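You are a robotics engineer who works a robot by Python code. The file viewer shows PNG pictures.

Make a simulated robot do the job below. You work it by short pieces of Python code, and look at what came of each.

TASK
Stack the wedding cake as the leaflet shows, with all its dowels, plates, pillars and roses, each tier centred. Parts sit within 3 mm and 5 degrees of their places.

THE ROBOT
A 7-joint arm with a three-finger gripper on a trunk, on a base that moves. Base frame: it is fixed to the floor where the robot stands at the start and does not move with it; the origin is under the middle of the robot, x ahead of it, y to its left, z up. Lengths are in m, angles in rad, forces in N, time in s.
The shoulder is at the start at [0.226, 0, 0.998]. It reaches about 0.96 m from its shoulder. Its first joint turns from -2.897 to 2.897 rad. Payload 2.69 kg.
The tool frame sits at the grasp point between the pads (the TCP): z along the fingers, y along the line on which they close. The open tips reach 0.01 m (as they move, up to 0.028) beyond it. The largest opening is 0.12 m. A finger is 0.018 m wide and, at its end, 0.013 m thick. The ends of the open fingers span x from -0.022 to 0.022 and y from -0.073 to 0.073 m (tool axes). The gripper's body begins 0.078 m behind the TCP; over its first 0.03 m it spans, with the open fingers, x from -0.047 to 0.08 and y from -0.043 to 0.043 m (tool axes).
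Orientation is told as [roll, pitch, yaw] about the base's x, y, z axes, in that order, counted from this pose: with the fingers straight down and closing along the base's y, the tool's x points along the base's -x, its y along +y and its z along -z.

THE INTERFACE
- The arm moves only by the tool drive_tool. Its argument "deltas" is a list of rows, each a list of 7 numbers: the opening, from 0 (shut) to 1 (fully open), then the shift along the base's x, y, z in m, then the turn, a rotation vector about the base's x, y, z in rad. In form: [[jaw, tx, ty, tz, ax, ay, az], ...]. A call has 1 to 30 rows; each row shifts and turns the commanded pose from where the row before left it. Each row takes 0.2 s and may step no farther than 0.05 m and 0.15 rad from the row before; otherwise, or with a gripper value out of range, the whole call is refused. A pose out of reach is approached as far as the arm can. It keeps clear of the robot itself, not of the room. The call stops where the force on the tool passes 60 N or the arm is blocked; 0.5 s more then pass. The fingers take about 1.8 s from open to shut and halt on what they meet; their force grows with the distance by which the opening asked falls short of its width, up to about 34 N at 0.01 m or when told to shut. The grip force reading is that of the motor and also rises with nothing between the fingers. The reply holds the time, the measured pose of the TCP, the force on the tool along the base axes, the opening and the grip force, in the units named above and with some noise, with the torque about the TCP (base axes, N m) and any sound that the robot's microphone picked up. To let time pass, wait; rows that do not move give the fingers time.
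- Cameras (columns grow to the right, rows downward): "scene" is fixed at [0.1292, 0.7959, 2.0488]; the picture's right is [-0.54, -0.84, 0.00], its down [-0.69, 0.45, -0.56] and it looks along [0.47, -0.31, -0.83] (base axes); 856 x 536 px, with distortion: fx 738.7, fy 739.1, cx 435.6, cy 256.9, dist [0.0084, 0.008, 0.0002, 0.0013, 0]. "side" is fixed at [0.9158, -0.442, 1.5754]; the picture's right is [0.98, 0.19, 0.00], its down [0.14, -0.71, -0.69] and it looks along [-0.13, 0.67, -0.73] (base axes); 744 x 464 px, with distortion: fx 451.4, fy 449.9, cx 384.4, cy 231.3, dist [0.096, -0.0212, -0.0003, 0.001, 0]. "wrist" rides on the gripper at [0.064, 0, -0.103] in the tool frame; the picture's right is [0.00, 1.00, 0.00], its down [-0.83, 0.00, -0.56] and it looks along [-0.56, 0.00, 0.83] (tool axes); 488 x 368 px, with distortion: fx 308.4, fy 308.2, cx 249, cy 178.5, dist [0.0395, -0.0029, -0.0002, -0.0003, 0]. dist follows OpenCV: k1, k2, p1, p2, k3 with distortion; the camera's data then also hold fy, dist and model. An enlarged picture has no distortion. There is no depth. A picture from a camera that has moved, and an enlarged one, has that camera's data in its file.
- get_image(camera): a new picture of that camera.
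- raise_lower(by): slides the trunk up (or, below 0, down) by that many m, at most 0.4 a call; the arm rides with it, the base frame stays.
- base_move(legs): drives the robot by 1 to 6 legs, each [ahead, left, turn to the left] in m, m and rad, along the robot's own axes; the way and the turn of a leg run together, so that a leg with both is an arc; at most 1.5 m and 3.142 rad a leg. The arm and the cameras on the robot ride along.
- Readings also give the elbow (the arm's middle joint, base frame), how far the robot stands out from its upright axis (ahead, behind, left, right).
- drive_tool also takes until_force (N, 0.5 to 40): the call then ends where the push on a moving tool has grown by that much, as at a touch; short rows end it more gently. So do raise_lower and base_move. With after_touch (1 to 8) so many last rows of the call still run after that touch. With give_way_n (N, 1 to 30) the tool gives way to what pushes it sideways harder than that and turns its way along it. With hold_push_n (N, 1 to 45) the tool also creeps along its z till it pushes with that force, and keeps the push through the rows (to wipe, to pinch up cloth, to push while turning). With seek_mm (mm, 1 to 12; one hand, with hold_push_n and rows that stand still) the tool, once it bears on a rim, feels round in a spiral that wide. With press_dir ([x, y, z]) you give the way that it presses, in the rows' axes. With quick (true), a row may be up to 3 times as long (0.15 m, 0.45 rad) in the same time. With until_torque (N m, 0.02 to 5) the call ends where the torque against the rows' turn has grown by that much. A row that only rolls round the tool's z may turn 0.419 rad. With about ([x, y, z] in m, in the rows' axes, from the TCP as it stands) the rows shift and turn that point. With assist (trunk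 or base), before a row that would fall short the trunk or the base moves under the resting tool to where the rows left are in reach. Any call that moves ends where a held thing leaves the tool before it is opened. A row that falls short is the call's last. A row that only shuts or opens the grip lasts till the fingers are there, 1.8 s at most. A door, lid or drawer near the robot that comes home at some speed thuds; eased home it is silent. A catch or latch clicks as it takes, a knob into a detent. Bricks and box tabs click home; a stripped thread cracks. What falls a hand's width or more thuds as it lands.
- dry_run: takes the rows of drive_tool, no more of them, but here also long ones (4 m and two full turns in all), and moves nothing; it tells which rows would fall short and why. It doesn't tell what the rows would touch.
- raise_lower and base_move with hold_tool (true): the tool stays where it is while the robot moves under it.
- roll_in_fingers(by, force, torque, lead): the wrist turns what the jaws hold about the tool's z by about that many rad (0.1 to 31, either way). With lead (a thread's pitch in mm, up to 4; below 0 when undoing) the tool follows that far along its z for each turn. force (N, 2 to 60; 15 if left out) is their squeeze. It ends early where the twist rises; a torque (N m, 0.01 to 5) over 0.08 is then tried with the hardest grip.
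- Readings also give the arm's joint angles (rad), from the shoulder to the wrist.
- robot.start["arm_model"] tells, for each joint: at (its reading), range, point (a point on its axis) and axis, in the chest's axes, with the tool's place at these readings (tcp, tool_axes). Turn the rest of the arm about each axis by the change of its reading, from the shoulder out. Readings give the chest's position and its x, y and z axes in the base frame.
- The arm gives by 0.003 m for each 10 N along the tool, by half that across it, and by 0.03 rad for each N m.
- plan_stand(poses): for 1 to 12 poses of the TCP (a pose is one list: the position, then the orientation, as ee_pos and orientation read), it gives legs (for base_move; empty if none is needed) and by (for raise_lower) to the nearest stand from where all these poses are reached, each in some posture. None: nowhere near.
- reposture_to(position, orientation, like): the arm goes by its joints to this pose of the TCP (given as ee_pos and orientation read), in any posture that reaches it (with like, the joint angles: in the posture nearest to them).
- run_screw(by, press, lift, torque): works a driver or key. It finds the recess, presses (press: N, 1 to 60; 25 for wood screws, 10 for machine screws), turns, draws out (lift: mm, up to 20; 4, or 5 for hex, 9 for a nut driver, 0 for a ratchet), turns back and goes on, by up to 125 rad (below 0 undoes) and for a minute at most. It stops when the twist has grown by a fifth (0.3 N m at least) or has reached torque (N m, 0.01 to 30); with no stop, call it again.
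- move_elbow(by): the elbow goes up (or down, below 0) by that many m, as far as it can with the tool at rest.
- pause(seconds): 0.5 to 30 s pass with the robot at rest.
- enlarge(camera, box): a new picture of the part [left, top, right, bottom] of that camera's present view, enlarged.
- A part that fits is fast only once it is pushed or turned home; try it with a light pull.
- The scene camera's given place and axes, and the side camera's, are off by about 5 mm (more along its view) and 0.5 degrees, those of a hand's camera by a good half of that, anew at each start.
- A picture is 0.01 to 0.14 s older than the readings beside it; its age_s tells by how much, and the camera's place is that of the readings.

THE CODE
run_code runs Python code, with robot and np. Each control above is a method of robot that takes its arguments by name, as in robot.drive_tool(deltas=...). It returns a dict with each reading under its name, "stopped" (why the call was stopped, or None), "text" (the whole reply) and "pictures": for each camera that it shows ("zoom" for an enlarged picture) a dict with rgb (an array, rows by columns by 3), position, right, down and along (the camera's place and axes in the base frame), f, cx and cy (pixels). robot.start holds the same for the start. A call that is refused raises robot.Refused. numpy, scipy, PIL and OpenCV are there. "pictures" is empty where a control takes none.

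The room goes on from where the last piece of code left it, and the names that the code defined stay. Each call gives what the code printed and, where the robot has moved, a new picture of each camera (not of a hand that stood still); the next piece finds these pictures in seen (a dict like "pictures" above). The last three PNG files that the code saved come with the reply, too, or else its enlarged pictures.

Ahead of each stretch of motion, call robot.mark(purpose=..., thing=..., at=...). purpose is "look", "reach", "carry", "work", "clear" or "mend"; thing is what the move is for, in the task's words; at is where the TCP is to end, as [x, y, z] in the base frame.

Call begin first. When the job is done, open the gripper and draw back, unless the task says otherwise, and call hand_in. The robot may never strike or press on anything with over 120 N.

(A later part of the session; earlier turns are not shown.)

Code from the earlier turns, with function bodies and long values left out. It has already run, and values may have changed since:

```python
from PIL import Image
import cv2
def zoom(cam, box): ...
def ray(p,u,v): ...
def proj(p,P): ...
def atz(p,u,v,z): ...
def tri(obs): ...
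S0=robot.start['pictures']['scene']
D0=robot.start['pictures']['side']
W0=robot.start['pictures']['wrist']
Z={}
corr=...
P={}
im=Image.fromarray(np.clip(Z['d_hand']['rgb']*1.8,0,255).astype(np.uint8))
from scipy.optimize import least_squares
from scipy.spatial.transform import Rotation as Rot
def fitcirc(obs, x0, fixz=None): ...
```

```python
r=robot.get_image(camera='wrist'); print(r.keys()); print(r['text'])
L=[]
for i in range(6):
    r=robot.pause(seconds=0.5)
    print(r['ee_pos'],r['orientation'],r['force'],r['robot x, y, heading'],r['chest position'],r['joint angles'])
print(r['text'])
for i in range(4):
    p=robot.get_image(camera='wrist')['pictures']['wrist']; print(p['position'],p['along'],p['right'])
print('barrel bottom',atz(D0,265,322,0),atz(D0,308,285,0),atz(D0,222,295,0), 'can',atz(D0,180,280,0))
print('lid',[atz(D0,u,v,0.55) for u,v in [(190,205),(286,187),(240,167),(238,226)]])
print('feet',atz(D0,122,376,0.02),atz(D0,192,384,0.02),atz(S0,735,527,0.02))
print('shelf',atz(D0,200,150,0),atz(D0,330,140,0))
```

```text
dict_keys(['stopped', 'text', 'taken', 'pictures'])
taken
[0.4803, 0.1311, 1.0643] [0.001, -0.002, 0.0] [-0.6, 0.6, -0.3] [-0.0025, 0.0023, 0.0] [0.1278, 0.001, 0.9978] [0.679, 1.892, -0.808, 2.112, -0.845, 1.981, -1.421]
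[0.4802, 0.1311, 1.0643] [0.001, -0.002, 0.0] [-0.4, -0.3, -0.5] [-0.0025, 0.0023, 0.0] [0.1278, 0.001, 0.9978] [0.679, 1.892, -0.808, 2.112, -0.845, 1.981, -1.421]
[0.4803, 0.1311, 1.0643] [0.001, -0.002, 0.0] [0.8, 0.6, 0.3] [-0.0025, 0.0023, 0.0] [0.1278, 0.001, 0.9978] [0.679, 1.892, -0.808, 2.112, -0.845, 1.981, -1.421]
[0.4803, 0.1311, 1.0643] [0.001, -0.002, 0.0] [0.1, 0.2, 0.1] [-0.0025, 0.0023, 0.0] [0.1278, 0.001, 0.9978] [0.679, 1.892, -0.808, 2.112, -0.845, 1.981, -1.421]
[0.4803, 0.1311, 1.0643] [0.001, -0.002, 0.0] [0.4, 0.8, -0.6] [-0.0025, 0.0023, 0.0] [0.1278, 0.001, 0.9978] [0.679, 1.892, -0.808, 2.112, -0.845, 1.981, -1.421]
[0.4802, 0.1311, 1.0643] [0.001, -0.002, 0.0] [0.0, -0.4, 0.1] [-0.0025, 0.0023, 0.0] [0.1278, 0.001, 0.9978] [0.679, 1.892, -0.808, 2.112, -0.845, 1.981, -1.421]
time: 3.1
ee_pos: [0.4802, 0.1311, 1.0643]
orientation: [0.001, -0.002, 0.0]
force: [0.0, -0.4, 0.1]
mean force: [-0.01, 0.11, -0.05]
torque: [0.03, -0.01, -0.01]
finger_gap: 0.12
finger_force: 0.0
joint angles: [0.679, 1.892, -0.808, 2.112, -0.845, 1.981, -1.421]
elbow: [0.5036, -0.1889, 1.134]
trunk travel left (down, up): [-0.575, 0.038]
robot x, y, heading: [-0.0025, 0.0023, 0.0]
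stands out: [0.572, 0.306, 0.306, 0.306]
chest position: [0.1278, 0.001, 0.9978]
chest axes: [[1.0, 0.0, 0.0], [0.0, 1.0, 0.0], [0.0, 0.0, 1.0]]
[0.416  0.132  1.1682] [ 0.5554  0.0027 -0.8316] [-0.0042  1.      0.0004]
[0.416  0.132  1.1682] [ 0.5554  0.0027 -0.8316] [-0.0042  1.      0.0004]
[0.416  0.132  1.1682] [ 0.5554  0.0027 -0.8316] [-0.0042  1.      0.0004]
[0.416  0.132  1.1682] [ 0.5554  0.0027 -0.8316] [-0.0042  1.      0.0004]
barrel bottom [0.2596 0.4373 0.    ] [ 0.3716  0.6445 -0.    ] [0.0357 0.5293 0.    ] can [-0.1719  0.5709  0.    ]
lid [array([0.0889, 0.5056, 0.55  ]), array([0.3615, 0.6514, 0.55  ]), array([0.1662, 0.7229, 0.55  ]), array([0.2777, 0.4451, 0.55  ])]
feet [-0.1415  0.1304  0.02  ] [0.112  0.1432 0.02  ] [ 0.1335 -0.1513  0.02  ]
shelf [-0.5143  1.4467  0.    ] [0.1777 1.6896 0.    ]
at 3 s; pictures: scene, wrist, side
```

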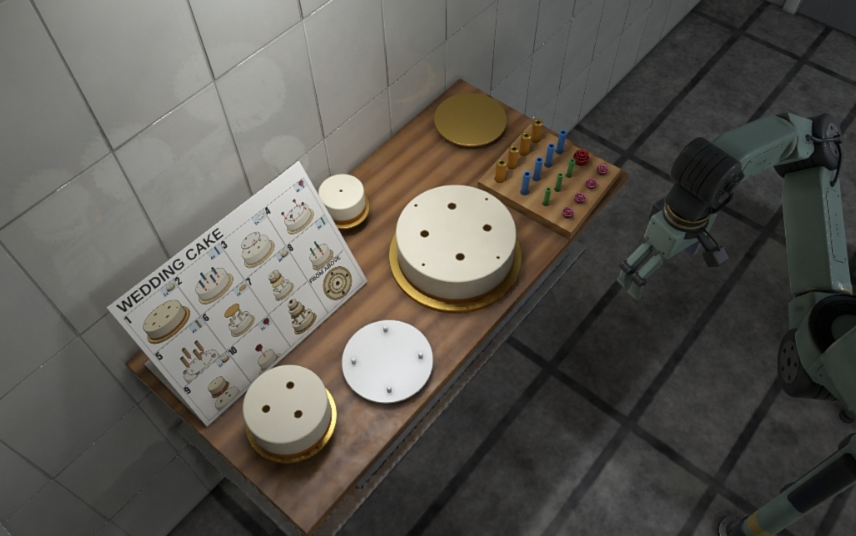

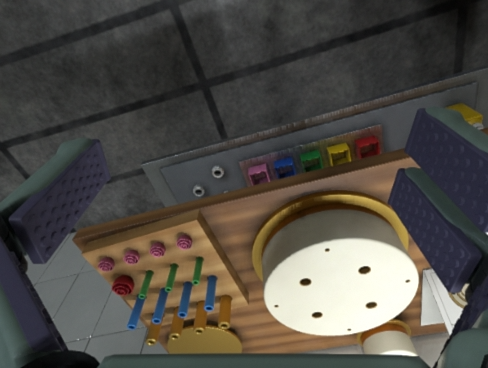

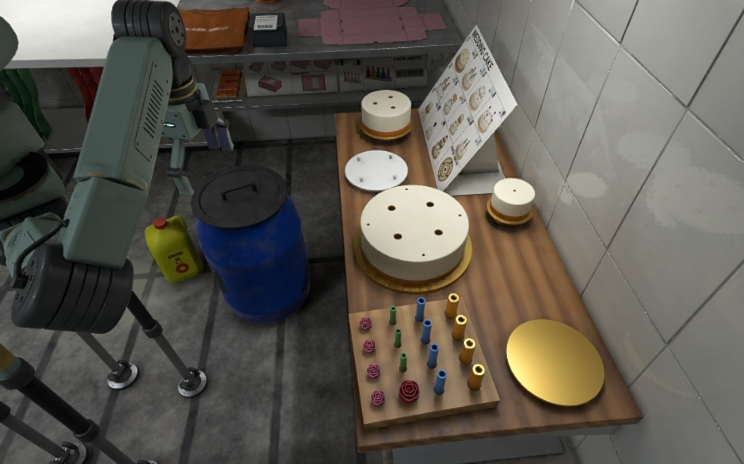

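```python
AM=robot.start['arm_model']
q0=np.array(AM['at']); QR=np.array(AM['range']); AP=np.array(AM['point']); AX=np.array(AM['axis']); AX=AX/np.linalg.norm(AX,axis=1)[:,None]
TCP0=np.array(AM['tcp']); TA0=np.array(AM['tool_axes']).T
RD=np.diag([-1.,1,-1])
def rotm(ax,t):
    K=np.array([[0,-ax[2],ax[1]],[ax[2],0,-ax[0]],[-ax[1],ax[0],0]]); return np.eye(3)+np.sin(t)*K+(1-np.cos(t))*K@K
def fk(q):
    R=np.eye(3);t=np.zeros(3);pts=[];axs=[]
    for i in range(7):
        pts.append(R@AP[i]+t);axs.append(R@AX[i])
        Ri=rotm(AX[i],q[i]-q0[i]); t=t+R@(AP[i]-Ri@AP[i]); R=R@Ri
    return R@TCP0+t,R@TA0,np.array(pts),np.array(axs)
def Rz(t): return rotm(np.array([0,0,1.]),t)
def ori2R(o): return Rot.from_euler('xyz',o).as_matrix()@RD
def R2ori(R): return Rot.from_matrix(R@RD.T).as_euler('xyz')
TH=np.radians(17.6); TO=np.array([0.824,-0.186,0]); RT=Rz(TH)
def T2B(a,b,z=0): return TO+RT@np.array([a,b,z])
def B2T(X): return RT.T@(np.array(X)-TO)
def chest_of(stand):  # stand: x,y,heading,shoulder z
    return np.array([stand[0],stand[1],stand[3]])+Rz(stand[2])@np.array([0.1303,-0.0013,0]),Rz(stand[2])
def ik(p,R,stand,qi,iters=120,wnull=0.3):
    c,Rc=chest_of(stand); pl=Rc.T@(p-c); Rl=Rc.T@R; q=qi.copy(); mid=QR.mean(1); half=(QR[:,1]-QR[:,0])/2
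    for it in range(iters):
        t,Rr,pts,axs=fk(q)
        e=np.r_[pl-t,Rot.from_matrix(Rl@Rr.T).as_rotvec()*0.3]
        J=np.vstack([np.cross(axs,t-pts).T,axs.T*0.3])
        Ji=J.T@np.linalg.inv(J@J.T+1e-4*np.eye(6))
        u=(q-mid)/half
        dq=Ji@e+(np.eye(7)-Ji@J)@(-wnull*u**7*(it<iters-15))
        n=np.abs(dq).max()
        if n>0.3:dq*=0.3/n
        q=np.clip(q+dq,QR[:,0]+0.01,QR[:,1]-0.01)
        if np.linalg.norm(e)<1e-4 and n<2e-3:break
    return q,np.linalg.norm(e),c+Rc@pts[3],c+Rc@pts[5]
def Rdown(yaw): return Rz(yaw)@RD
def Rside(az,two_up):  # tool z horizontal along azimuth az; tool +y (two fingers) up or down
    z=np.array([np.cos(az),np.sin(az),0]); y=np.array([0,0,1. if two_up else -1.]); return np.stack([np.cross(y,z),y,z],1)
poses={
'pink4':(T2B(0.04,0.066,0.81),Rdown(TH)),
'gold4':(T2B(0.216,0.076,0.92),Rdown(TH)),
'cakeD':(T2B(0.27,0.44,0.96),Rdown(TH)),
'cakeB':(T2B(0.06,0.44,0.90),Rdown(TH)),
'white':(T2B(0.105,0.68,0.80),Rdown(TH+np.pi/2)),
'white2':(T2B(0.06,0.718,0.80),Rdown(TH)),
'green':(T2B(0.19,0.44,1.13),Rdown(TH)),
'toptier':(T2B(0.416,0.51,0.84),Rdown(TH)),
'toptierup':(T2B(0.416,0.51,1.08),Rdown(TH)),
'rose':(T2B(0.163,0.44,1.15),Rdown(TH)),
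}
for up in (0,1):
    poses['goldpick%d'%up]=(T2B(0.379,0.012,0.77),Rside(TH+np.pi/2,up))
    poses['goldput_b%d'%up]=(T2B(0.163,0.34,0.95),Rside(TH+np.pi/2,up))
    poses['midpick%d'%up]=(T2B(0.08,0.919,0.826),Rside(TH,up))
    poses['midpick45_%d'%up]=(T2B(0.102,0.866,0.826),Rside(TH+np.pi/4,up))
    poses['midput_a%d'%up]=(T2B(0.05,0.44,0.98),Rside(TH,up))
    poses['midput_b%d'%up]=(T2B(0.163,0.33,0.98),Rside(TH+np.pi/2,up))
rng=np.random.default_rng(0)
def best_ik(p,R,stand,n=6):
    out=[]
    for i in range(n):
        qi=q0 if i==0 else rng.uniform(QR[:,0],QR[:,1])*0.7
        q,e,el,wr=ik(p,R,stand,qi)
        if e<1e-3: out.append((np.min(np.minimum(q-QR[:,0],QR[:,1]-q)),q,el,wr))
    return out
for (a,b,h) in [(-0.40,0.30,0),(-0.38,0.15,0)]:
    s=T2B(a,b); stand=[s[0],s[1],TH+h,1.0]
    print('stand',a,b,stand)
    for k,(p,R) in poses.items():
        o=best_ik(p,R,stand)
        if not o: print('  ',k,'none');continue
        m=o[0]; print('  ',k,len(o),round(m[0],2),np.round(m[1],2),'elbow',np.round(B2T(m[2]),2))
```

```text
stand -0.4 0.3 [np.float64(0.3520127656576878), np.float64(-0.020990755962293745), np.float64(0.30717794835100204), 1.0]
   pink4 3 0.13 [ 2.06  1.66 -1.45  2.43 -1.42  1.58 -2.77] elbow [-0.31 -0.03  1.04]
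   gold4 4 0.28 [ 1.52  1.8  -1.32  1.92 -1.27  1.72 -2.69] elbow [-0.12 -0.05  1.09]
   cakeD 3 0.26 [ 0.66  1.9  -1.32  1.81 -1.18  1.73 -1.92] elbow [0.12 0.12 1.13]
   cakeB 2 0.09 [ 0.77  1.82 -1.16  2.48 -1.09  1.62 -1.37] elbow [0.1  0.08 1.1 ]
   white 2 0.19 [ 0.02  1.67 -1.55  1.92 -1.47  1.56 -2.81] elbow [0.19 0.33 1.03]
   white2 4 0.43 [-0.12  1.73 -1.6   1.89 -1.42  1.5  -1.14] elbow [0.18 0.38 1.06]
   green 5 0.03 [ 0.68  2.12 -1.01  1.69 -0.9   1.98 -1.83] elbow [0.08 0.14 1.2 ]
   toptier 4 0.4 [ 0.28  1.74 -1.59  1.24 -1.41  1.6  -2.18] elbow [0.18 0.23 1.06]
   toptierup 2 0.05 [ 0.06  2.06 -1.54  0.73 -1.25  1.95 -2.41] elbow [0.15 0.31 1.17]
   rose 3 0.01 [ 0.7   2.15 -0.95  1.7  -0.84  2.   -1.78] elbow [0.07 0.13 1.21]
   goldpick0 none
   goldput_b0 3 0.36 [ 1.55  0.77 -1.25  2.2  -0.79  1.33  0.67] elbow [-0.13  0.04  0.75]
   midpick0 4 0.07 [-1.16  1.72 -2.4   1.14 -2.27  1.94 -2.44] elbow [-0.05  0.64  1.03]
   midpick45_0 5 0.04 [-0.29  1.39 -1.93  2.    2.82  1.58 -2.9 ] elbow [0.16 0.43 0.92]
   midput_a0 none
   midput_b0 5 0.37 [ 1.51  0.82 -1.16  2.2  -0.73  1.31  0.71] elbow [-0.12  0.03  0.76]
   goldpick1 none
   goldput_b1 6 0.36 [ 1.35  0.53 -0.95  2.2  -0.95  1.53 -2.3 ] elbow [-0.1   0.11  0.7 ]
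   midpick1 6 0.05 [-1.14  1.7  -2.36  1.14 -2.31  1.95  0.68] elbow [-0.04  0.64  1.02]
   midpick45_1 4 0.52 [ 0.69 -0.63 -1.67  2.   -0.45 -0.41  1.35] elbow [-0.31  0.46  0.71]
   midput_a1 none
   midput_b1 5 0.37 [ 1.29  0.59 -0.85  2.2  -0.9   1.51 -2.24] elbow [-0.08  0.1   0.71]
stand -0.38 0.15 [np.float64(0.41643206262611343), np.float64(-0.15792195831622688), np.float64(0.30717794835100204), 1.0]
   pink4 none
   gold4 2 0.33 [ 1.33  1.83 -1.26  2.15 -1.18  1.68 -2.26] elbow [-0.04 -0.18  1.1 ]
   cakeD 3 0.26 [ 0.26  1.91 -1.38  1.62 -1.22  1.73 -1.72] elbow [0.19 0.1  1.12]
   cakeB 6 0.32 [ 0.22  1.84 -1.3   2.22 -1.19  1.62 -1.1 ] elbow [0.19 0.1  1.11]
   white 4 0.12 [-0.41  1.66 -1.59  1.43 -1.48  1.57 -2.88] elbow [0.17 0.32 1.03]
   white2 5 0.45 [-0.55  1.72 -1.66  1.34 -1.41  1.52 -1.26] elbow [0.14 0.36 1.05]
   green 4 0.02 [ 0.2   2.13 -1.13  1.49 -1.    1.99 -1.61] elbow [0.15 0.12 1.2 ]
   toptier 5 0.39 [-0.1   1.72 -1.62  0.93 -1.42  1.62 -2.11] elbow [0.2  0.22 1.05]
   toptierup none
   rose none
   goldpick0 4 0.26 [ 1.06  1.21 -1.6   0.84 -0.31  1.75 -0.26] elbow [ 0.04 -0.13  0.87]
   goldput_b0 3 0.14 [-1.83 -0.63  1.8   2.42 -1.19  1.07  0.91] elbow [-0.06 -0.05  0.71]
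   midpick0 none
   midpick45_0 5 0.02 [-0.95  1.83 -2.44  1.46 -2.84  1.37 -2.34] elbow [0.04 0.45 1.07]
   midput_a0 1 0.07 [ 0.34 -0.63 -1.91  2.5  -1.9  -1.07 -1.06] elbow [-0.35  0.25  0.72]
   midput_b0 1 0.14 [-1.87 -0.74  1.88  2.43 -1.11  1.01  0.95] elbow [-0.04 -0.08  0.74]
   goldpick1 3 0.13 [ 0.98  0.97 -0.99  0.84  2.32 -1.88 -0.05] elbow [ 0.05 -0.09  0.81]
   goldput_b1 2 0.14 [ 1.12  0.39 -1.07  2.42 -1.32  1.32 -2.14] elbow [-0.06  0.03  0.67]
   midpick1 none
   midpick45_1 5 0.01 [-0.94  1.82 -2.42  1.46 -2.85  1.38  0.79] elbow [0.04 0.45 1.06]
   midput_a1 3 0.07 [-1.78  0.25  0.09  2.5   1.45  1.6  -1.18] elbow [-0.17  0.27  0.66]
   midput_b1 5 0.14 [ 1.02  0.46 -0.93  2.43 -1.28  1.31 -2.06] elbow [-0.03  0.01  0.69]
at 3 s; pictures: none, as the robot has not moved
```

```python
posesA={
'pink4':(T2B(0.04,0.066,0.81),Rdown(TH)),
'pink4up':(T2B(0.04,0.066,0.92),Rdown(TH)),
'pink1':(T2B(0.03,0.216,0.81),Rdown(TH)),
'blue4':(T2B(0.15,0.07,0.85),Rdown(TH)),
'blue4up':(T2B(0.15,0.07,0.97),Rdown(TH)),
'gold4':(T2B(0.216,0.076,0.97),Rdown(TH)),
'cakeD':(T2B(0.27,0.44,0.97),Rdown(TH)),
'cakeB':(T2B(0.06,0.44,0.90),Rdown(TH)),
'cakeBup':(T2B(0.11,0.40,1.0),Rdown(TH)),
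'white2':(T2B(0.06,0.718,0.80),Rdown(TH)),
'white3':(T2B(0.15,0.718,0.92),Rdown(TH)),
}
for stand in ([0.275,0,0,1.03],[0.25,-0.03,0,1.03]):
    print(stand,B2T([stand[0]+0.23,stand[1],0]))
    for k,(p,R) in posesA.items():
        q,e,el,wr=ik(p,R,stand,q0)
        print('  ',k,round(e,4),np.round(q,2),'elbow',np.round(B2T(el),2))
for k in P: print(k,B2T(P[k]))
```

```text
[0.275, 0, 0, 1.03] [-0.2478  0.2737  0.    ]
   pink4 0.0001 [ 1.47  1.67 -1.57  2.31 -1.49  1.51 -2.61] elbow [-0.29 -0.09  1.07]
   pink4up 0.0001 [ 1.47  1.75 -1.28  2.24 -1.25  1.68 -2.63] elbow [-0.29 -0.08  1.1 ]
   pink1 0.0001 [ 1.16  1.69 -1.55  2.53 -1.49  1.48 -2.08] elbow [-0.18 -0.08  1.07]
   blue4 0.0001 [ 1.17  1.7  -1.51  1.99 -1.43  1.57 -2.62] elbow [-0.18 -0.08  1.08]
   blue4up 0.0001 [ 1.15  1.83 -1.29  1.89 -1.23  1.75 -2.65] elbow [-0.18 -0.07  1.13]
   gold4 0.0001 [ 0.97  1.84 -1.36  1.68 -1.28  1.75 -2.69] elbow [-0.12 -0.05  1.13]
   cakeD 0.0 [ 0.18  1.88 -1.44  1.51 -1.27  1.71 -2.07] elbow [0.07 0.14 1.14]
   cakeB 0.0 [ 0.37  1.8  -1.35  2.28 -1.26  1.59 -1.52] elbow [0.05 0.08 1.12]
   cakeBup 0.0 [ 0.48  1.91 -1.19  2.06 -1.09  1.73 -1.76] elbow [0.01 0.06 1.16]
   white2 0.0 [-0.46  1.69 -1.67  1.64 -1.46  1.47 -1.36] elbow [0.1  0.36 1.07]
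   white3 0.0 [-0.47  1.83 -1.57  1.33 -1.31  1.63 -1.64] elbow [0.09 0.36 1.12]
[0.25, -0.03, 0, 1.03] [-0.2807  0.2527  0.    ]
   pink4 0.0 [ 1.35  1.67 -1.57  2.26 -1.49  1.5  -2.54] elbow [-0.28 -0.11  1.07]
   pink4up 0.0 [ 1.35  1.77 -1.3   2.19 -1.25  1.67 -2.56] elbow [-0.28 -0.1   1.11]
   pink1 0.0001 [ 1.03  1.69 -1.56  2.44 -1.49  1.48 -2.04] elbow [-0.16 -0.09  1.07]
   blue4 0.0001 [ 1.06  1.7  -1.52  1.92 -1.43  1.57 -2.58] elbow [-0.17 -0.09  1.08]
   blue4up 0.0001 [ 1.04  1.84 -1.32  1.81 -1.25  1.74 -2.62] elbow [-0.17 -0.08  1.13]
   gold4 0.0001 [ 0.86  1.84 -1.38  1.59 -1.29  1.75 -2.67] elbow [-0.11 -0.05  1.13]
   cakeD 0.0 [ 0.07  1.88 -1.48  1.34 -1.29  1.72 -2.14] elbow [0.05 0.16 1.14]
   cakeB 0.0 [ 0.3   1.8  -1.39  2.15 -1.28  1.59 -1.57] elbow [0.03 0.08 1.12]
   cakeBup 0.0 [ 0.38  1.91 -1.24  1.94 -1.13  1.73 -1.8 ] elbow [-0.    0.06  1.16]
   white2 0.0 [-0.51  1.68 -1.68  1.49 -1.45  1.47 -1.47] elbow [0.06 0.36 1.07]
   white3 0.0 [-0.56  1.83 -1.61  1.12 -1.32  1.65 -1.76] elbow [0.05 0.37 1.12]
gold1 [0.2066 0.227  0.8389]
gold2 [0.2096 0.1767 0.8385]
gold3 [0.2129 0.1261 0.8381]
gold4 [0.216  0.0762 0.8378]
blue1 [0.1419 0.2226 0.8445]
blue2 [0.1447 0.1721 0.8437]
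blue3 [0.1477 0.1222 0.8434]
blue4 [0.1507 0.0721 0.8434]
green1 [0.0866 0.2195 0.8322]
green2 [0.0895 0.1692 0.8316]
green3 [0.0925 0.1188 0.8315]
pink1 [0.0312 0.216  0.8009]
pink2 [0.0343 0.1662 0.8003]
pink3 [0.0371 0.1158 0.8001]
pink4 [0.0402 0.0659 0.7986]
red [0.0952 0.0686 0.8079]
hA [0.2098 0.3946 0.848 ]
hB [0.1191 0.3932 0.848 ]
hC [0.117  0.4835 0.8487]
hD [0.2075 0.4851 0.8488]
rA [0.1656 0.334  0.8473]
rB [0.0583 0.4369 0.8482]
rC [0.161  0.5442 0.8494]
rD [0.2686 0.4412 0.8481]
pegA [0.15   0.6722 0.7911]
pegB [0.0596 0.6723 0.7911]
pegC [0.0598 0.7628 0.7919]
pegD [0.1503 0.7623 0.7918]
mA [0.1723 0.8906 0.862 ]
mB [0.1228 0.9191 0.8625]
mC [0.1725 0.9474 0.8624]
top [0.4168 0.5103 0.8469]
trayc1 [-0.0003  0.2491  0.7837]
trayc2 [0.013  0.0284 0.781 ]
trayc3 [0.2397 0.263  0.7819]
trayc4 [0.252  0.0418 0.7809]
tablec1 [0.4991 0.0015 0.7515]
at 3 s; pictures: none, as the robot has not moved
```

```python
from scipy.ndimage import map_coordinates, gaussian_filter
SIZE={'scene':(856,536),'side':(744,464),'wrist':(488,368)}
CORR={}   # camera corrections, filled by the bundle fit
def cur(cam): return robot.get_image(camera=cam)['pictures'][cam]
def zoom_at(cam,full,X,half):
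    # enlarge around 3D point X with a half width in metres (at most 6x)
    uv=proj(full,X)[0]; d=(np.array(X)-full['position'])@full['along']
    W,Hh=SIZE[cam]; hw=max(half*full['f']/d,Hh/12); 
    hx=hw*W/Hh
    if not(0<=uv[0]<W and 0<=uv[1]<Hh) or d<0: return None
    l=int(np.clip(uv[0]-hx,0,max(W-2*hx,0))); t=int(np.clip(uv[1]-hw,0,max(Hh-2*hw,0)))
    z=zoom(cam,[l,t,min(W,int(np.ceil(l+2*hx))),min(Hh,int(np.ceil(t+2*hw)))]); z['cam']=cam
    return z
def sample(img,uv): return map_coordinates(img,[uv[:,1],uv[:,0]],order=1,mode='nearest')
def chan(p,w,sig=0.8):
    return gaussian_filter(p['rgb'].astype(float)@np.array(w,float),sig)
def edge_circle(p,img,C,r0,dr,pol,angs=None,iters=3,fixr=False,ret=False):
    # pol=+1: brighter outside; circle in the horizontal plane z=C[2]
    C=np.array(C,float); angs=np.linspace(0,2*np.pi,72,endpoint=False) if angs is None else angs
    r=r0
    for it in range(iters):
        rs=np.linspace(r-dr,r+dr,61); E=[]
        dirs=np.stack([np.cos(angs),np.sin(angs),0*angs],1)
        X=C[None,None]+dirs[:,None,:]*rs[None,:,None]
        uv=proj(p,X.reshape(-1,3)); V=sample(img,uv).reshape(len(angs),-1)
        ok=((uv[:,0]>1)&(uv[:,0]<img.shape[1]-2)&(uv[:,1]>1)&(uv[:,1]<img.shape[0]-2)).reshape(len(angs),-1).all(1)
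        G=np.gradient(V,axis=1); G=G*pol if pol else np.abs(G)
        G=gaussian_filter(G,(0,1.0))
        k=G[:,1:-1].argmax(1)+1; ii=np.arange(len(angs)); g0,g1,g2=G[ii,k-1],G[ii,k],G[ii,k+1]
        off=np.clip(0.5*(g0-g2)/(g0-2*g1+g2-1e-9),-1,1); re=rs[k]+off*(rs[1]-rs[0])
        E=(C[None]+dirs*re[:,None])[ok]
        if len(E)<6: return None
        f=lambda x:np.hypot(E[:,0]-x[0],E[:,1]-x[1])-(r0 if fixr else x[2])
        s=least_squares(f,[C[0],C[1],r],loss='cauchy',f_scale=0.0002,x_scale=0.001)
        C[:2]=s.x[:2]; r=r0 if fixr else s.x[2]; dr=max(dr*0.6,0.0008)
    if ret: return C,r,float(np.median(np.abs(s.fun))),E
    return C,r,float(np.median(np.abs(s.fun)))
def ortho(p,C,half,n=160,Rm=None):
    g=np.linspace(-half,half,n); A,B=np.meshgrid(g,g)
    Rm=RT if Rm is None else Rm
    X=np.array(C)[None]+(-B.reshape(-1,1))*Rm[:,0]+(-A.reshape(-1,1))*Rm[:,1]
    uv=proj(p,X).astype(np.float32).reshape(n,n,2)
    return cv2.remap(p['rgb'],uv[...,0],uv[...,1],cv2.INTER_CUBIC)
def coarse(p,img,C,r,pol,span):
    angs=np.linspace(0,2*np.pi,36,endpoint=False); dirs=np.stack([np.cos(angs),np.sin(angs),0*angs],1)
    g=np.arange(-span,span+1e-9,0.0005); A,B=np.meshgrid(g,g); Cs=np.array(C)+np.stack([A.ravel(),B.ravel(),0*A.ravel()],1)
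    Vo=sample(img,proj(p,(Cs[:,None]+dirs[None]*(r+0.0009)).reshape(-1,3))).reshape(len(Cs),-1)
    Vi=sample(img,proj(p,(Cs[:,None]+dirs[None]*(r-0.0009)).reshape(-1,3))).reshape(len(Cs),-1)
    D=(Vo-Vi)*pol; sc=(np.sign(D)*np.sqrt(np.abs(D))).mean(1)
    return Cs[sc.argmax()]
FEAT={}
for k in P:
    if k[0]=='h': FEAT[k]=(0.0095,(0,0,1),1)
    elif k[0]=='r' and k!='red': FEAT[k]=(0.0035,(0,0,1),1)
    elif k[0]=='m': FEAT[k]=(0.0075,(0,0,1),1)
    elif k=='top': FEAT[k]=(0.0037,(0,0,1),1)
    elif k.startswith('blue'): FEAT[k]=(0.0053,(0,0.3,0.7),1)
    elif k.startswith('green'): FEAT[k]=(0.0036,(0,1,0),1)
    elif k.startswith('gold'): FEAT[k]=(0.0055,(0.5,0.5,0),1)
def measure(cam,names,span=0.008,show=None,PP=None):
    PP=P if PP is None else PP
    full=cur(cam); out={}; tiles=[]
    for k in names:
        fc=fix(full,cam)
        z=zoom_at(cam,fc,PP[k],0.02)
        if z is None: continue
        zc=fix(z,cam); r0,w,pol=FEAT[k]; img=chan(z,w)
        C=coarse(zc,img,PP[k],r0,pol,span); res=edge_circle(zc,img,C,r0,0.0015,pol)
        if res is None: continue
        C,r,e=res; uv=proj(zc,C)[0]
        meta={a:b for a,b in z.items() if a!='rgb'}
        out[k]=dict(p=meta,uv=uv,r=r,e=e,C=C)
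        t=ortho(zc,C,0.014,140).copy(); cv2.circle(t,(70,70),int(round(r/0.014*70)),(255,0,0),1); cv2.putText(t,k,(2,12),0,0.45,(255,0,255),1); tiles.append(t)
    if show and tiles:
        while len(tiles)%8: tiles.append(np.zeros_like(tiles[0]))
        Image.fromarray(np.vstack([np.hstack(tiles[i:i+8]) for i in range(0,len(tiles),8)])).save(show)
    return out
def fix(p,cam,c=None):
    c=CORR.get(cam) if c is None else c
    if c is None: return p
    Rm=np.stack([p['right'],p['down'],p['along']],1); U,_,Vt=np.linalg.svd(Rm); Rm=U@Vt
    R2=Rm@Rot.from_rotvec(c[3:]).as_matrix(); q=dict(p)
    q['position']=np.array(p['position'])+Rm@c[:3]; q['right'],q['down'],q['along']=R2.T
    return q
OBS=[]
ms=measure('scene',list(FEAT),show='a.png'); md=measure('side',list(FEAT),show='b.png'); mw=measure('wrist',[k for k in FEAT if k[0]!='m' and k!='top'],show='c.png')
for k in FEAT: print(k,*[(np.round((m[k]['C']-P[k])[:2]*1e3,1),round(m[k]['r']*1e3,2),round(m[k]['e']*1e3,2)) if k in m else None for m in (ms,md,mw)])
```

```text
gold1 (array([1.3, 0.2]), np.float64(5.2), 0.09) (array([-0.9, -1.9]), np.float64(6.36), 0.04) (array([-1.5,  3. ]), np.float64(4.93), 0.43)
gold2 (array([1.3, 0.5]), np.float64(5.16), 0.1) (array([-0.9, -1.7]), np.float64(6.38), 0.04) (array([-1.1,  2.2]), np.float64(5.39), 0.34)
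gold3 (array([1. , 0.7]), np.float64(5.16), 0.1) (array([-1.3, -1.4]), np.float64(6.38), 0.03) (array([1.3, 2.8]), np.float64(4.85), 0.43)
gold4 (array([0.9, 0.6]), np.float64(5.12), 0.09) (array([-1.2, -1.8]), np.float64(6.38), 0.03) (array([-2.1, -8.8]), np.float64(5.86), 0.36)
blue1 (array([1.6, 0.5]), np.float64(5.09), 0.06) (array([-1.6, -1.9]), np.float64(5.19), 0.06) (array([-0.6, -1.6]), np.float64(4.82), 0.33)
blue2 (array([2. , 0.5]), np.float64(5.1), 0.05) (array([-1.5, -1.3]), np.float64(5.2), 0.05) (array([ 1.4, -1.2]), np.float64(4.91), 0.38)
blue3 (array([2.1, 0.4]), np.float64(5.12), 0.06) (array([-1.5, -0.9]), np.float64(5.85), 0.06) (array([ 1.5, -2.5]), np.float64(5.57), 0.41)
blue4 (array([1.9, 0.5]), np.float64(5.09), 0.07) (array([-1.4, -1.2]), np.float64(5.89), 0.06) (array([ 1.6, -3.5]), np.float64(6.09), 0.33)
green1 (array([2.3, 0.4]), np.float64(3.3), 0.06) (array([-1.6, -2. ]), np.float64(3.39), 0.06) (array([ 2.6, -1.3]), np.float64(3.28), 0.33)
green2 (array([2.5, 0.4]), np.float64(3.32), 0.06) (array([-1.6, -1.6]), np.float64(3.4), 0.06) (array([ 3.4, -2.6]), np.float64(3.17), 0.32)
green3 (array([2.3, 0.8]), np.float64(3.31), 0.05) (array([-1.7, -1.6]), np.float64(3.41), 0.05) (array([ 2.7, -2.4]), np.float64(4.38), 0.26)
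hA (array([1.5, 0.3]), np.float64(9.4), 0.09) (array([-1.4, -0.7]), np.float64(9.51), 0.09) (array([10.5, -0.7]), np.float64(8.89), 0.11)
hB (array([2.2, 0.3]), np.float64(9.43), 0.08) (array([-1.7, -1.2]), np.float64(9.52), 0.07) (array([10.1, -0.8]), np.float64(9.73), 0.07)
hC (array([2.1, 0.4]), np.float64(9.37), 0.08) (array([-1.6, -1. ]), np.float64(9.47), 0.12) (array([9. , 1.2]), np.float64(9.68), 0.06)
hD (array([1.6, 0.5]), np.float64(9.4), 0.09) (array([-1.1, -0.5]), np.float64(9.53), 0.1) (array([9.5, 1. ]), np.float64(8.65), 0.11)
rA (array([2.2, 0.2]), np.float64(3.67), 0.07) (array([-1.4, -0.6]), np.float64(3.69), 0.06) (array([10.9, -1.8]), np.float64(2.91), 0.09)
rB (array([2.5, 0.6]), np.float64(3.63), 0.07) (array([-2. , -0.9]), np.float64(3.69), 0.08) (array([8.2, 0.3]), np.float64(3.79), 0.05)
rC (array([1.8, 0.3]), np.float64(3.62), 0.06) (array([-1.4, -1.1]), np.float64(3.69), 0.11) (array([9.3, 2. ]), np.float64(3.76), 0.08)
rD (array([ 1.5, -0.1]), np.float64(3.64), 0.07) (array([-1. , -0.3]), np.float64(3.68), 0.1) (array([-7.8, -6.4]), np.float64(3.82), 0.37)
mA (array([1.4, 0.6]), np.float64(7.42), 0.07) (array([-1. , -0.7]), np.float64(7.5), 0.12) None
mB (array([1.6, 0.8]), np.float64(7.41), 0.06) (array([-1. , -1.4]), np.float64(7.51), 0.14) None
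mC (array([1.3, 0.5]), np.float64(7.46), 0.06) (array([-1.1, -0.8]), np.float64(7.53), 0.18) None
top (array([0.6, 0.2]), np.float64(3.65), 0.08) (array([-0.1,  0.3]), np.float64(3.65), 0.11) None
at 3 s; pictures: a.png, b.png, c.png
```

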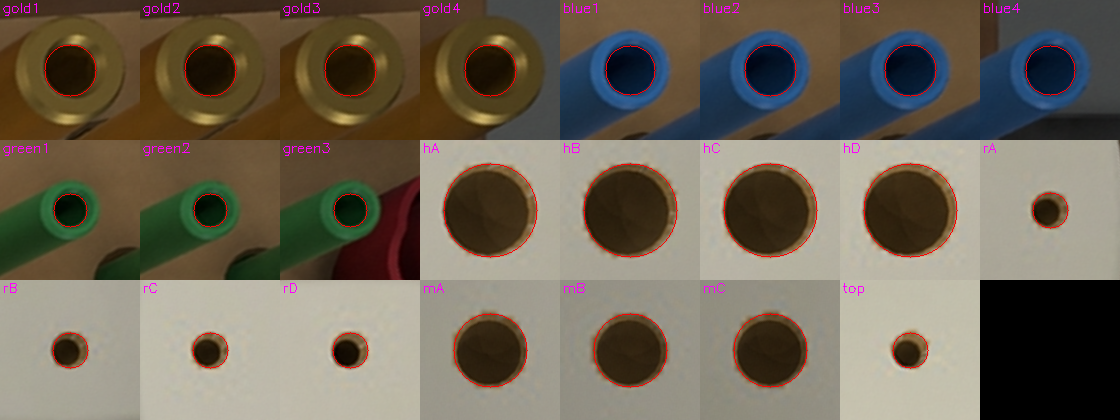

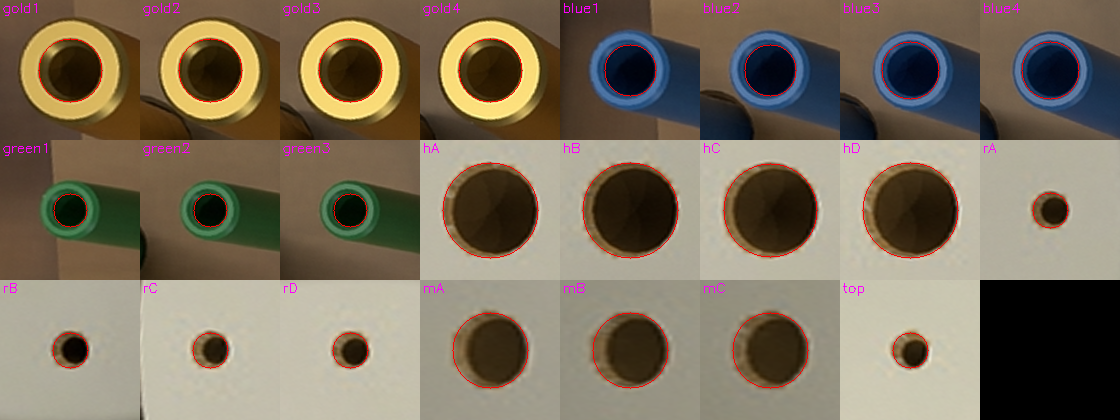

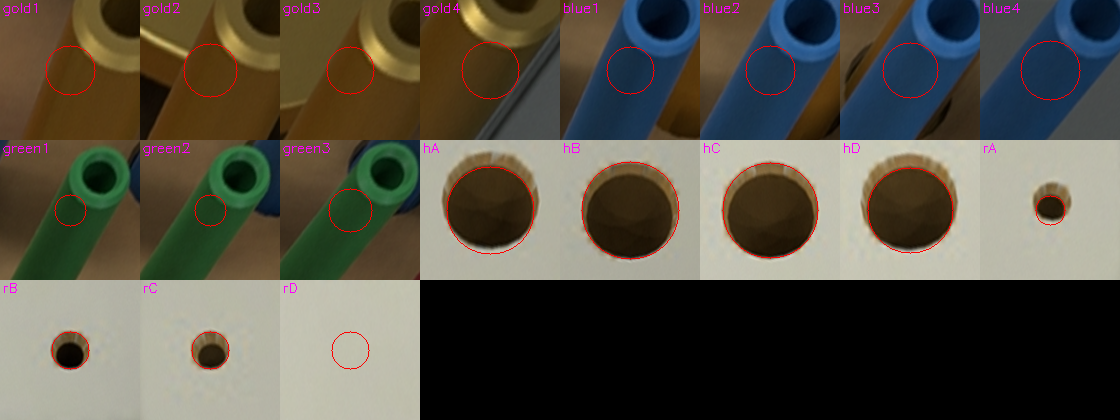

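```python
PP={k:v+np.array([0.011,0,0]) for k,v in P.items()}
mw=measure('wrist',[k for k in FEAT if k[0]!='m' and k!='top'],span=0.012,show='c.png',PP=PP)
def addobs(m,cam,skip=()):
    for k,o in m.items():
        if k not in skip and o['e']<0.0002: OBS.append(dict(cam=cam,k=k,p=o['p'],uv=o['uv']))
OBS=[]; addobs(ms,'scene'); addobs(md,'side'); addobs(mw,'wrist')
EXTRA=[]
def bundle(verbose=True):
    names=sorted({o['k'] for o in OBS}); cams=['scene','side','wrist']
    x0=np.r_[np.concatenate([CORR.get(c,np.zeros(6)) for c in cams]),np.concatenate([P[k] for k in names])]
    sig={'scene':np.r_[.004,.004,.007,[.007]*3],'side':np.r_[.004,.004,.007,[.007]*3],'wrist':np.r_[.002,.002,.003,[.004]*3]}
    groups=[[k for k in names if k[0]=='h' or (k[0]=='r' and k!='red')],[k for k in names if k[:4]=='blue' and len(k)==5],[k for k in names if k[:4]=='gold' and len(k)==5],[k for k in names if k[:5]=='green' and len(k)==6],[k for k in names if k in('mA','mB','mC')]]
    def f(x,det=False):
        C={c:x[6*i:6*i+6] for i,c in enumerate(cams)}; X={k:x[18+3*i:21+3*i] for i,k in enumerate(names)}; out=[]
        for o in OBS:
            p=fix(o['p'],o['cam'],C[o['cam']]); d=(X[o['k']]-p['position'])@p['along']
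            out+=list((proj(p,X[o['k']])[0]-o['uv'])*d/p['f']/o.get('s',0.0002))
        if det: return np.array(out).reshape(-1,2)*np.array([o.get('s',0.0002) for o in OBS])[:,None]
        for c in cams: out+=list(C[c]/sig[c])
        for g in groups:
            if g: zs=np.array([X[k][2] for k in g]); out+=list((zs-zs.mean())/0.0001)
        for i,k in enumerate(names): out+=list((X[k]-P[k])/0.1)
        for e in EXTRA: out+=list(np.atleast_1d(e(X,C)))
        return np.array(out)
    s=least_squares(f,x0,loss='soft_l1',f_scale=2,x_scale=0.001)
    for i,c in enumerate(cams): CORR[c]=s.x[6*i:6*i+6]
    for i,k in enumerate(names): P[k]=s.x[18+3*i:21+3*i].copy()
    res=f(s.x,True); cov=np.linalg.inv(s.jac.T@s.jac); sd=np.sqrt(np.diag(cov))
    if verbose:
        for i,c in enumerate(cams): print(c,np.round(CORR[c]*1e3,1),'sd',np.round(sd[6*i:6*i+6]*1e3,1),'rms',np.round(np.sqrt((res[[o['cam']==c for o in OBS]]**2).mean())*1e3,2))
        print('worst',[(OBS[i]['cam'],OBS[i]['k'],np.round(res[i]*1e3,2)) for i in np.argsort(-np.abs(res).max(1))[:4]])
        for i,k in enumerate(names): print(k,P[k],np.round(sd[18+3*i:21+3*i]*1e3,1))
bundle()
```

```text
scene [ 1.2 -3.8 -7.  -0.9  1.2  2.6] sd [3.  2.9 6.1 1.9 1.9 2.4] rms 0.05
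side [-0.6 -3.1  4.7 -0.8  2.2  3.7] sd [3.  2.8 4.4 1.7 2.3 2.2] rms 0.09
wrist [-0.2 -0.6  2.5  2.1  1.7 -0.7] sd [1.8 1.8 2.7 1.5 2.  2.3] rms 0.06
worst [('side', 'blue1', array([ 0.03, -0.22])), ('side', 'blue2', array([ 0.04, -0.18])), ('side', 'gold1', array([-0.14,  0.17])), ('side', 'blue4', array([-0.05,  0.16]))]
blue1 [0.8904 0.0669 0.8501] [2.9 2.3 3.1]
blue2 [0.9081 0.0202 0.8501] [2.9 2.4 3.1]
blue3 [ 0.9257 -0.0263  0.8502] [3.  2.5 3.1]
blue4 [ 0.9434 -0.0729  0.8502] [3.1 2.6 3.1]
gold1 [0.951  0.0901 0.844 ] [3.1 2.4 3.1]
gold2 [0.9686 0.0434 0.844 ] [3.1 2.5 3.1]
gold3 [ 0.9863 -0.0032  0.844 ] [3.2 2.6 3.1]
gold4 [ 1.004  -0.0499  0.844 ] [3.3 2.7 3.1]
green1 [0.8392 0.0475 0.838 ] [2.7 2.2 3.1]
green2 [0.8568 0.0008 0.838 ] [2.7 2.3 3.1]
green3 [ 0.8745 -0.0459  0.838 ] [2.8 2.5 3.1]
hA [0.9041 0.2511 0.8529] [3.  2.3 3.1]
hB [0.8185 0.2224 0.8529] [2.6 2.2 3.1]
hC [0.7898 0.308  0.8529] [2.6 2.3 3.1]
hD [0.8754 0.3368 0.853 ] [2.9 2.4 3.1]
mA [0.7215 0.7139 0.8633] [2.9 3.5 3.3]
mB [0.6659 0.7265 0.8633] [2.8 3.5 3.3]
mC [0.7047 0.7683 0.8633] [3.  3.7 3.3]
rA [0.8802 0.1802 0.8529] [2.8 2.3 3.1]
rB [0.7476 0.2462 0.8529] [2.5 2.1 3.1]
rC [0.8136 0.379  0.853 ] [2.7 2.4 3.1]
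rD [0.9463 0.3128 0.8529] [3.1 2.5 3.1]
top [1.067  0.4234 0.8508] [3.7 3.  3.1]
at 3 s; pictures: c.png
```

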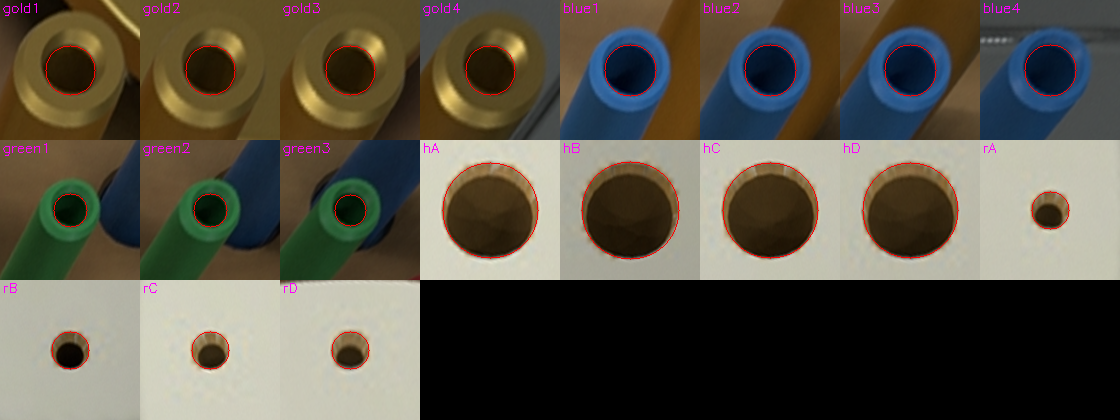

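```python
def bright(im,g=1.8): return np.clip(im.astype(float)*g,0,255).astype(np.uint8)
def state(r): return np.array(r['ee_pos'],float),ori2R(r['orientation'])
pos0,R0=state(r)
zl=zoom('wrist',[0,130,150,270]); zr=zoom('wrist',[370,95,488,215]); zr2=zoom('wrist',[370,160,488,300])
def overlay_tool(z,cam,pos,R,segs,scale=2,g=2.0):
    im=cv2.resize(bright(z['rgb'],g),None,fx=scale,fy=scale,interpolation=cv2.INTER_CUBIC); zc=fix(z,cam)
    for s in segs:
        uv=(proj(zc,pos+np.array(s)@R.T)+0.5)*scale-0.5
        cv2.polylines(im,[np.round(uv*16).astype(np.int32)],False,(255,255,0),1,cv2.LINE_AA,4)
    return im
def pads(gap,tip,L=0.04):
    S=[]
    for xc,y in((0,-gap/2),(0.013,gap/2),(-0.013,gap/2)):
        S.append([(xc-0.009,y,tip-L),(xc-0.009,y,tip),(xc+0.009,y,tip),(xc+0.009,y,tip-L),(xc-0.009,y,tip-L)])
    return S
for nm,z in(('a',zl),('b',zr),('c',zr2)): Image.fromarray(overlay_tool(z,'wrist',pos0,R0,pads(0.12,0.01))).save(nm+'.png')
print(R0.T@(W0['position']-pos0),R0.T@W0['right'],R0.T@W0['down'],R0.T@W0['along'])
```

```text
[ 0.064  0.001 -0.104] [0.0042 1.     0.0006] [-0.8327  0.0039 -0.5537] [-0.5537  0.0018  0.8327]
at 3 s; pictures: a.png, b.png, c.png
```

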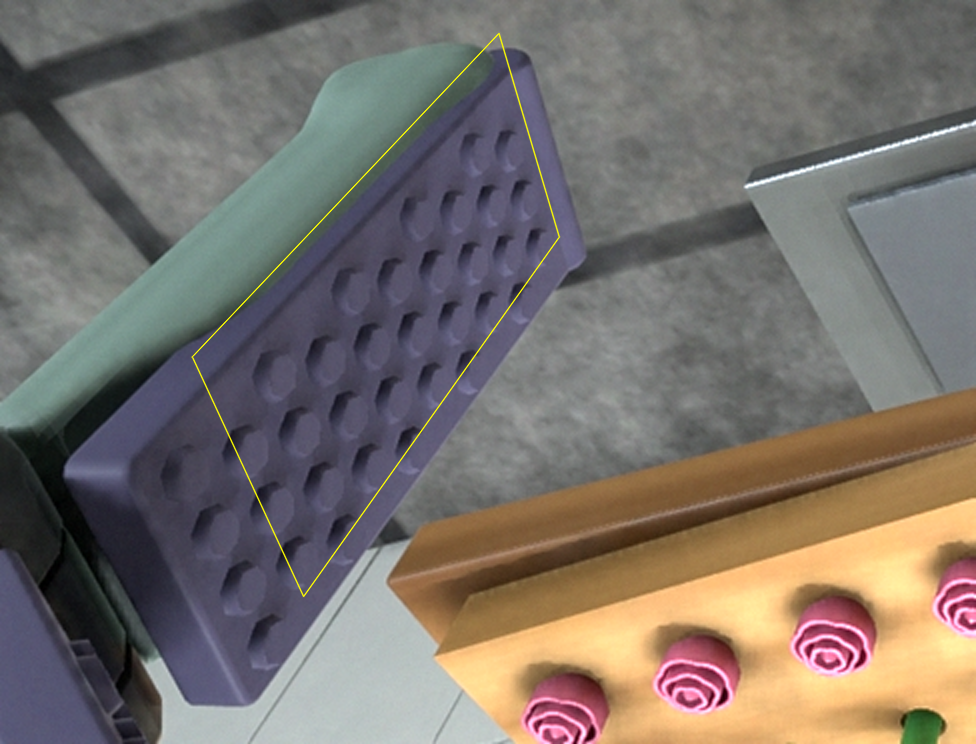

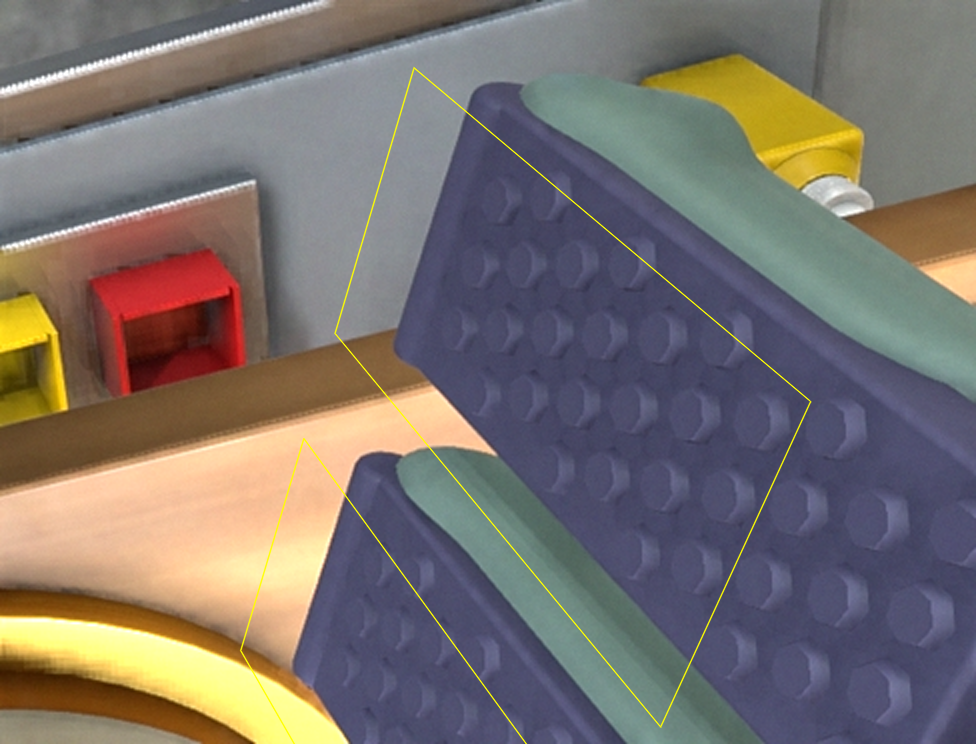

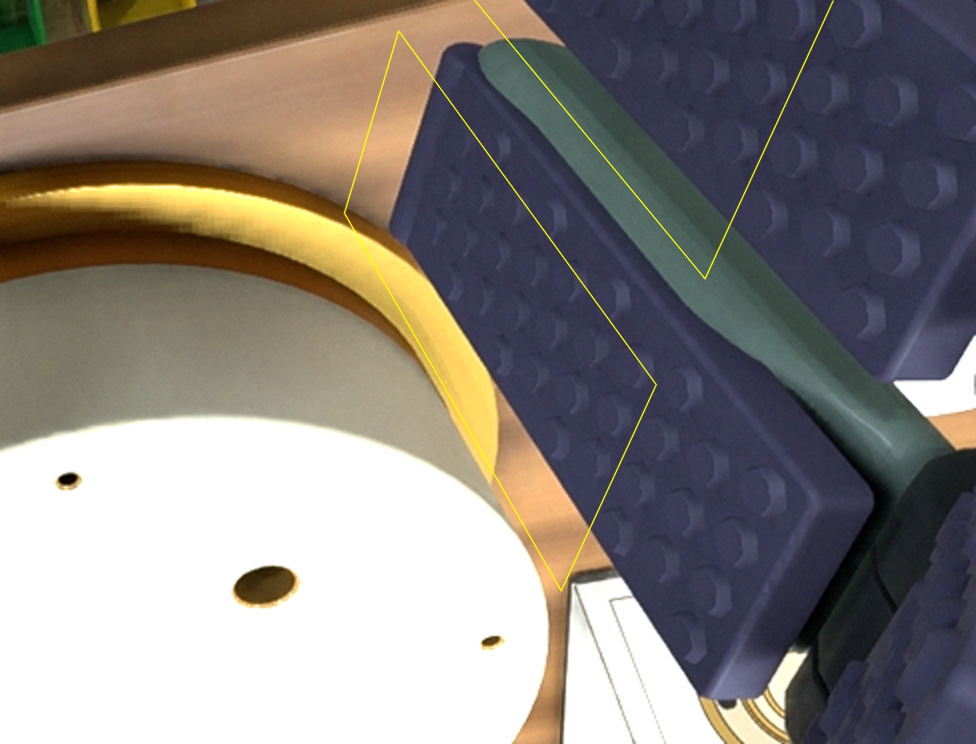

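```python
studs=[]
La=[[(470,152),(412,217),(348,290),(272,377),(180,473)],[(507,150),(455,213),(394,281),(323,361),(243,451)],[(488,205),(432,270),(372,348),(298,432),(212,531)],[(520,200),(470,261),(412,334),(345,414),(270,509)],[(503,256),(450,324),(391,400),(321,487),(241,588)],[(535,243),(487,312),(430,383),(370,465),(292,558)],[(517,302),(468,370),(409,448),(343,533),(265,640)]]
Lb=[[(550,195),(633,262),(728,338),(835,428),(957,533)],[(500,200),(575,265),(660,336),(760,420),(875,517)],[(525,265),(603,336),(693,412),(798,505),(920,615)],[(481,266),(551,333),(634,408),(727,494),(836,598)],[(503,331),(578,404),(664,486),(763,583),(879,692)],[(458,330),(527,402),(605,475),(697,567),(799,672)],[(480,397),(555,468),(638,553),(731,652)]]
Lc=[[(497,145),(553,217),(613,297),(683,388),(773,493)]]
for Ls,z,xc,sy in((La,zl,0,-1),(Lb,zr,0.013,1),(Lc,zr2,-0.013,1)):
    for i,l in enumerate(Ls):
        for j,(u,v) in enumerate(l): studs.append((z,xc,sy,3-i,j+(0.5 if i%2==0 else 0),(u+0.5)/2-0.5,(v+0.5)/2-0.5))
def fst(x,det=False):
    c=x[:6]; px,pz,z0,hy,xs=x[6:11]; out=[]
    zf={id(z):fix(z,'wrist',c) for z in(zl,zr,zr2)}
    for z,xc,sy,i,j,u,v in studs:
        X=pos0+R0@np.array([np.sign(xc)*xs+i*px,sy*hy,z0-j*pz]); out+=list(proj(zf[id(z)],X)[0]-(u,v))
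    if det:return np.array(out)
    out+=list(c/np.r_[.003,.003,.003,[.005]*3])+[(hy-0.06)/0.0003,(xs-0.013)/0.0003]
    # tip corners of the pads
    for z,xt,sy,u,v in((zl,0.009,-1,527,50),(zl,-0.009,-1,586,258),(zr,0.022,1,474,87),(zr,0.004,1,394,352),(zr2,-0.004,1,444,45),(zr2,-0.022,1,389,230)):
        X=pos0+R0@np.array([xt,sy*hy,0.01]); out+=list((proj(zf[id(z)],X)[0]-((u+.5)/2-.5,(v+.5)/2-.5))/4)
    return np.array(out)
s=least_squares(fst,np.r_[np.zeros(6),0.0022,0.0085,0.005,0.06,0.013],x_scale=0.001)
print(s.x*1e3,np.sqrt((fst(s.x,True)**2).mean()),np.sqrt(np.diag(np.linalg.inv(s.jac.T@s.jac)))*1e3); print(s.fun[-12:]*4)
```

```text
[-2.8929  0.4817  4.3413 20.3458 -0.3575  2.1111  2.0597  8.5454  3.5468 60.2623 12.6308] 0.9577638017515937 [0.2095 0.2495 0.6514 1.1748 1.5417 0.3059 0.012  0.0416 0.3723 0.2773 0.0672]
[-1.1584 -0.8952 -1.5577 -1.4699  1.8329 -5.4039  0.876  -2.7451  2.7992 -0.5483  2.111  -0.0266]
at 3 s; pictures: none, as the robot has not moved
```

```python
def show(r,keys=('time','ee_pos','orientation','force','mean force','torque','finger_gap','finger_force','joint angles','elbow')):
    print('stopped:',r['stopped'],'|',' '.join(f"{k}={r[k]}" for k in keys if k in r))
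    extra=[l for l in r['text'].split('\n') if l.split(':')[0] not in r]
    if extra: print('   ',extra)
robot.mark(purpose='reach',thing='blue dowel',at=[0.745,0.121,1.098])
r=robot.base_move(legs=[[0.268,-0.012,0.0]]); show(r); print(r['robot x, y, heading'],r['trunk travel left (down, up)'])
r=robot.raise_lower(by=0.033); show(r); print(r['robot x, y, heading'],r['trunk travel left (down, up)'],r['chest position'])
```

```text
stopped: None | time=5.2 ee_pos=[0.7454, 0.1126, 1.0644] orientation=[0.0, 0.0, -0.01] force=[-0.2, 0.0, 0.2] torque=[-0.03, 0.0, 0.0] finger_gap=0.12 finger_force=0.1 joint angles=[0.679, 1.892, -0.808, 2.112, -0.845, 1.981, -1.421] elbow=[0.7641, -0.2089, 1.1353]
[0.2636, -0.0107, -0.005] [-0.575, 0.038]
stopped: None | time=6.2 ee_pos=[0.7472, 0.1123, 1.0977] orientation=[0.0, 0.0, -0.01] force=[0.6, 0.4, 0.4] torque=[-0.01, 0.01, 0.01] finger_gap=0.12 finger_force=0.1 joint angles=[0.679, 1.895, -0.806, 2.108, -0.843, 1.983, -1.422] elbow=[0.7639, -0.2065, 1.1665]
[0.2671, -0.0123, -0.012] [-0.608, 0.005] [0.3922, -0.0156, 1.0291]
at 6 s; pictures: scene, wrist, side
```

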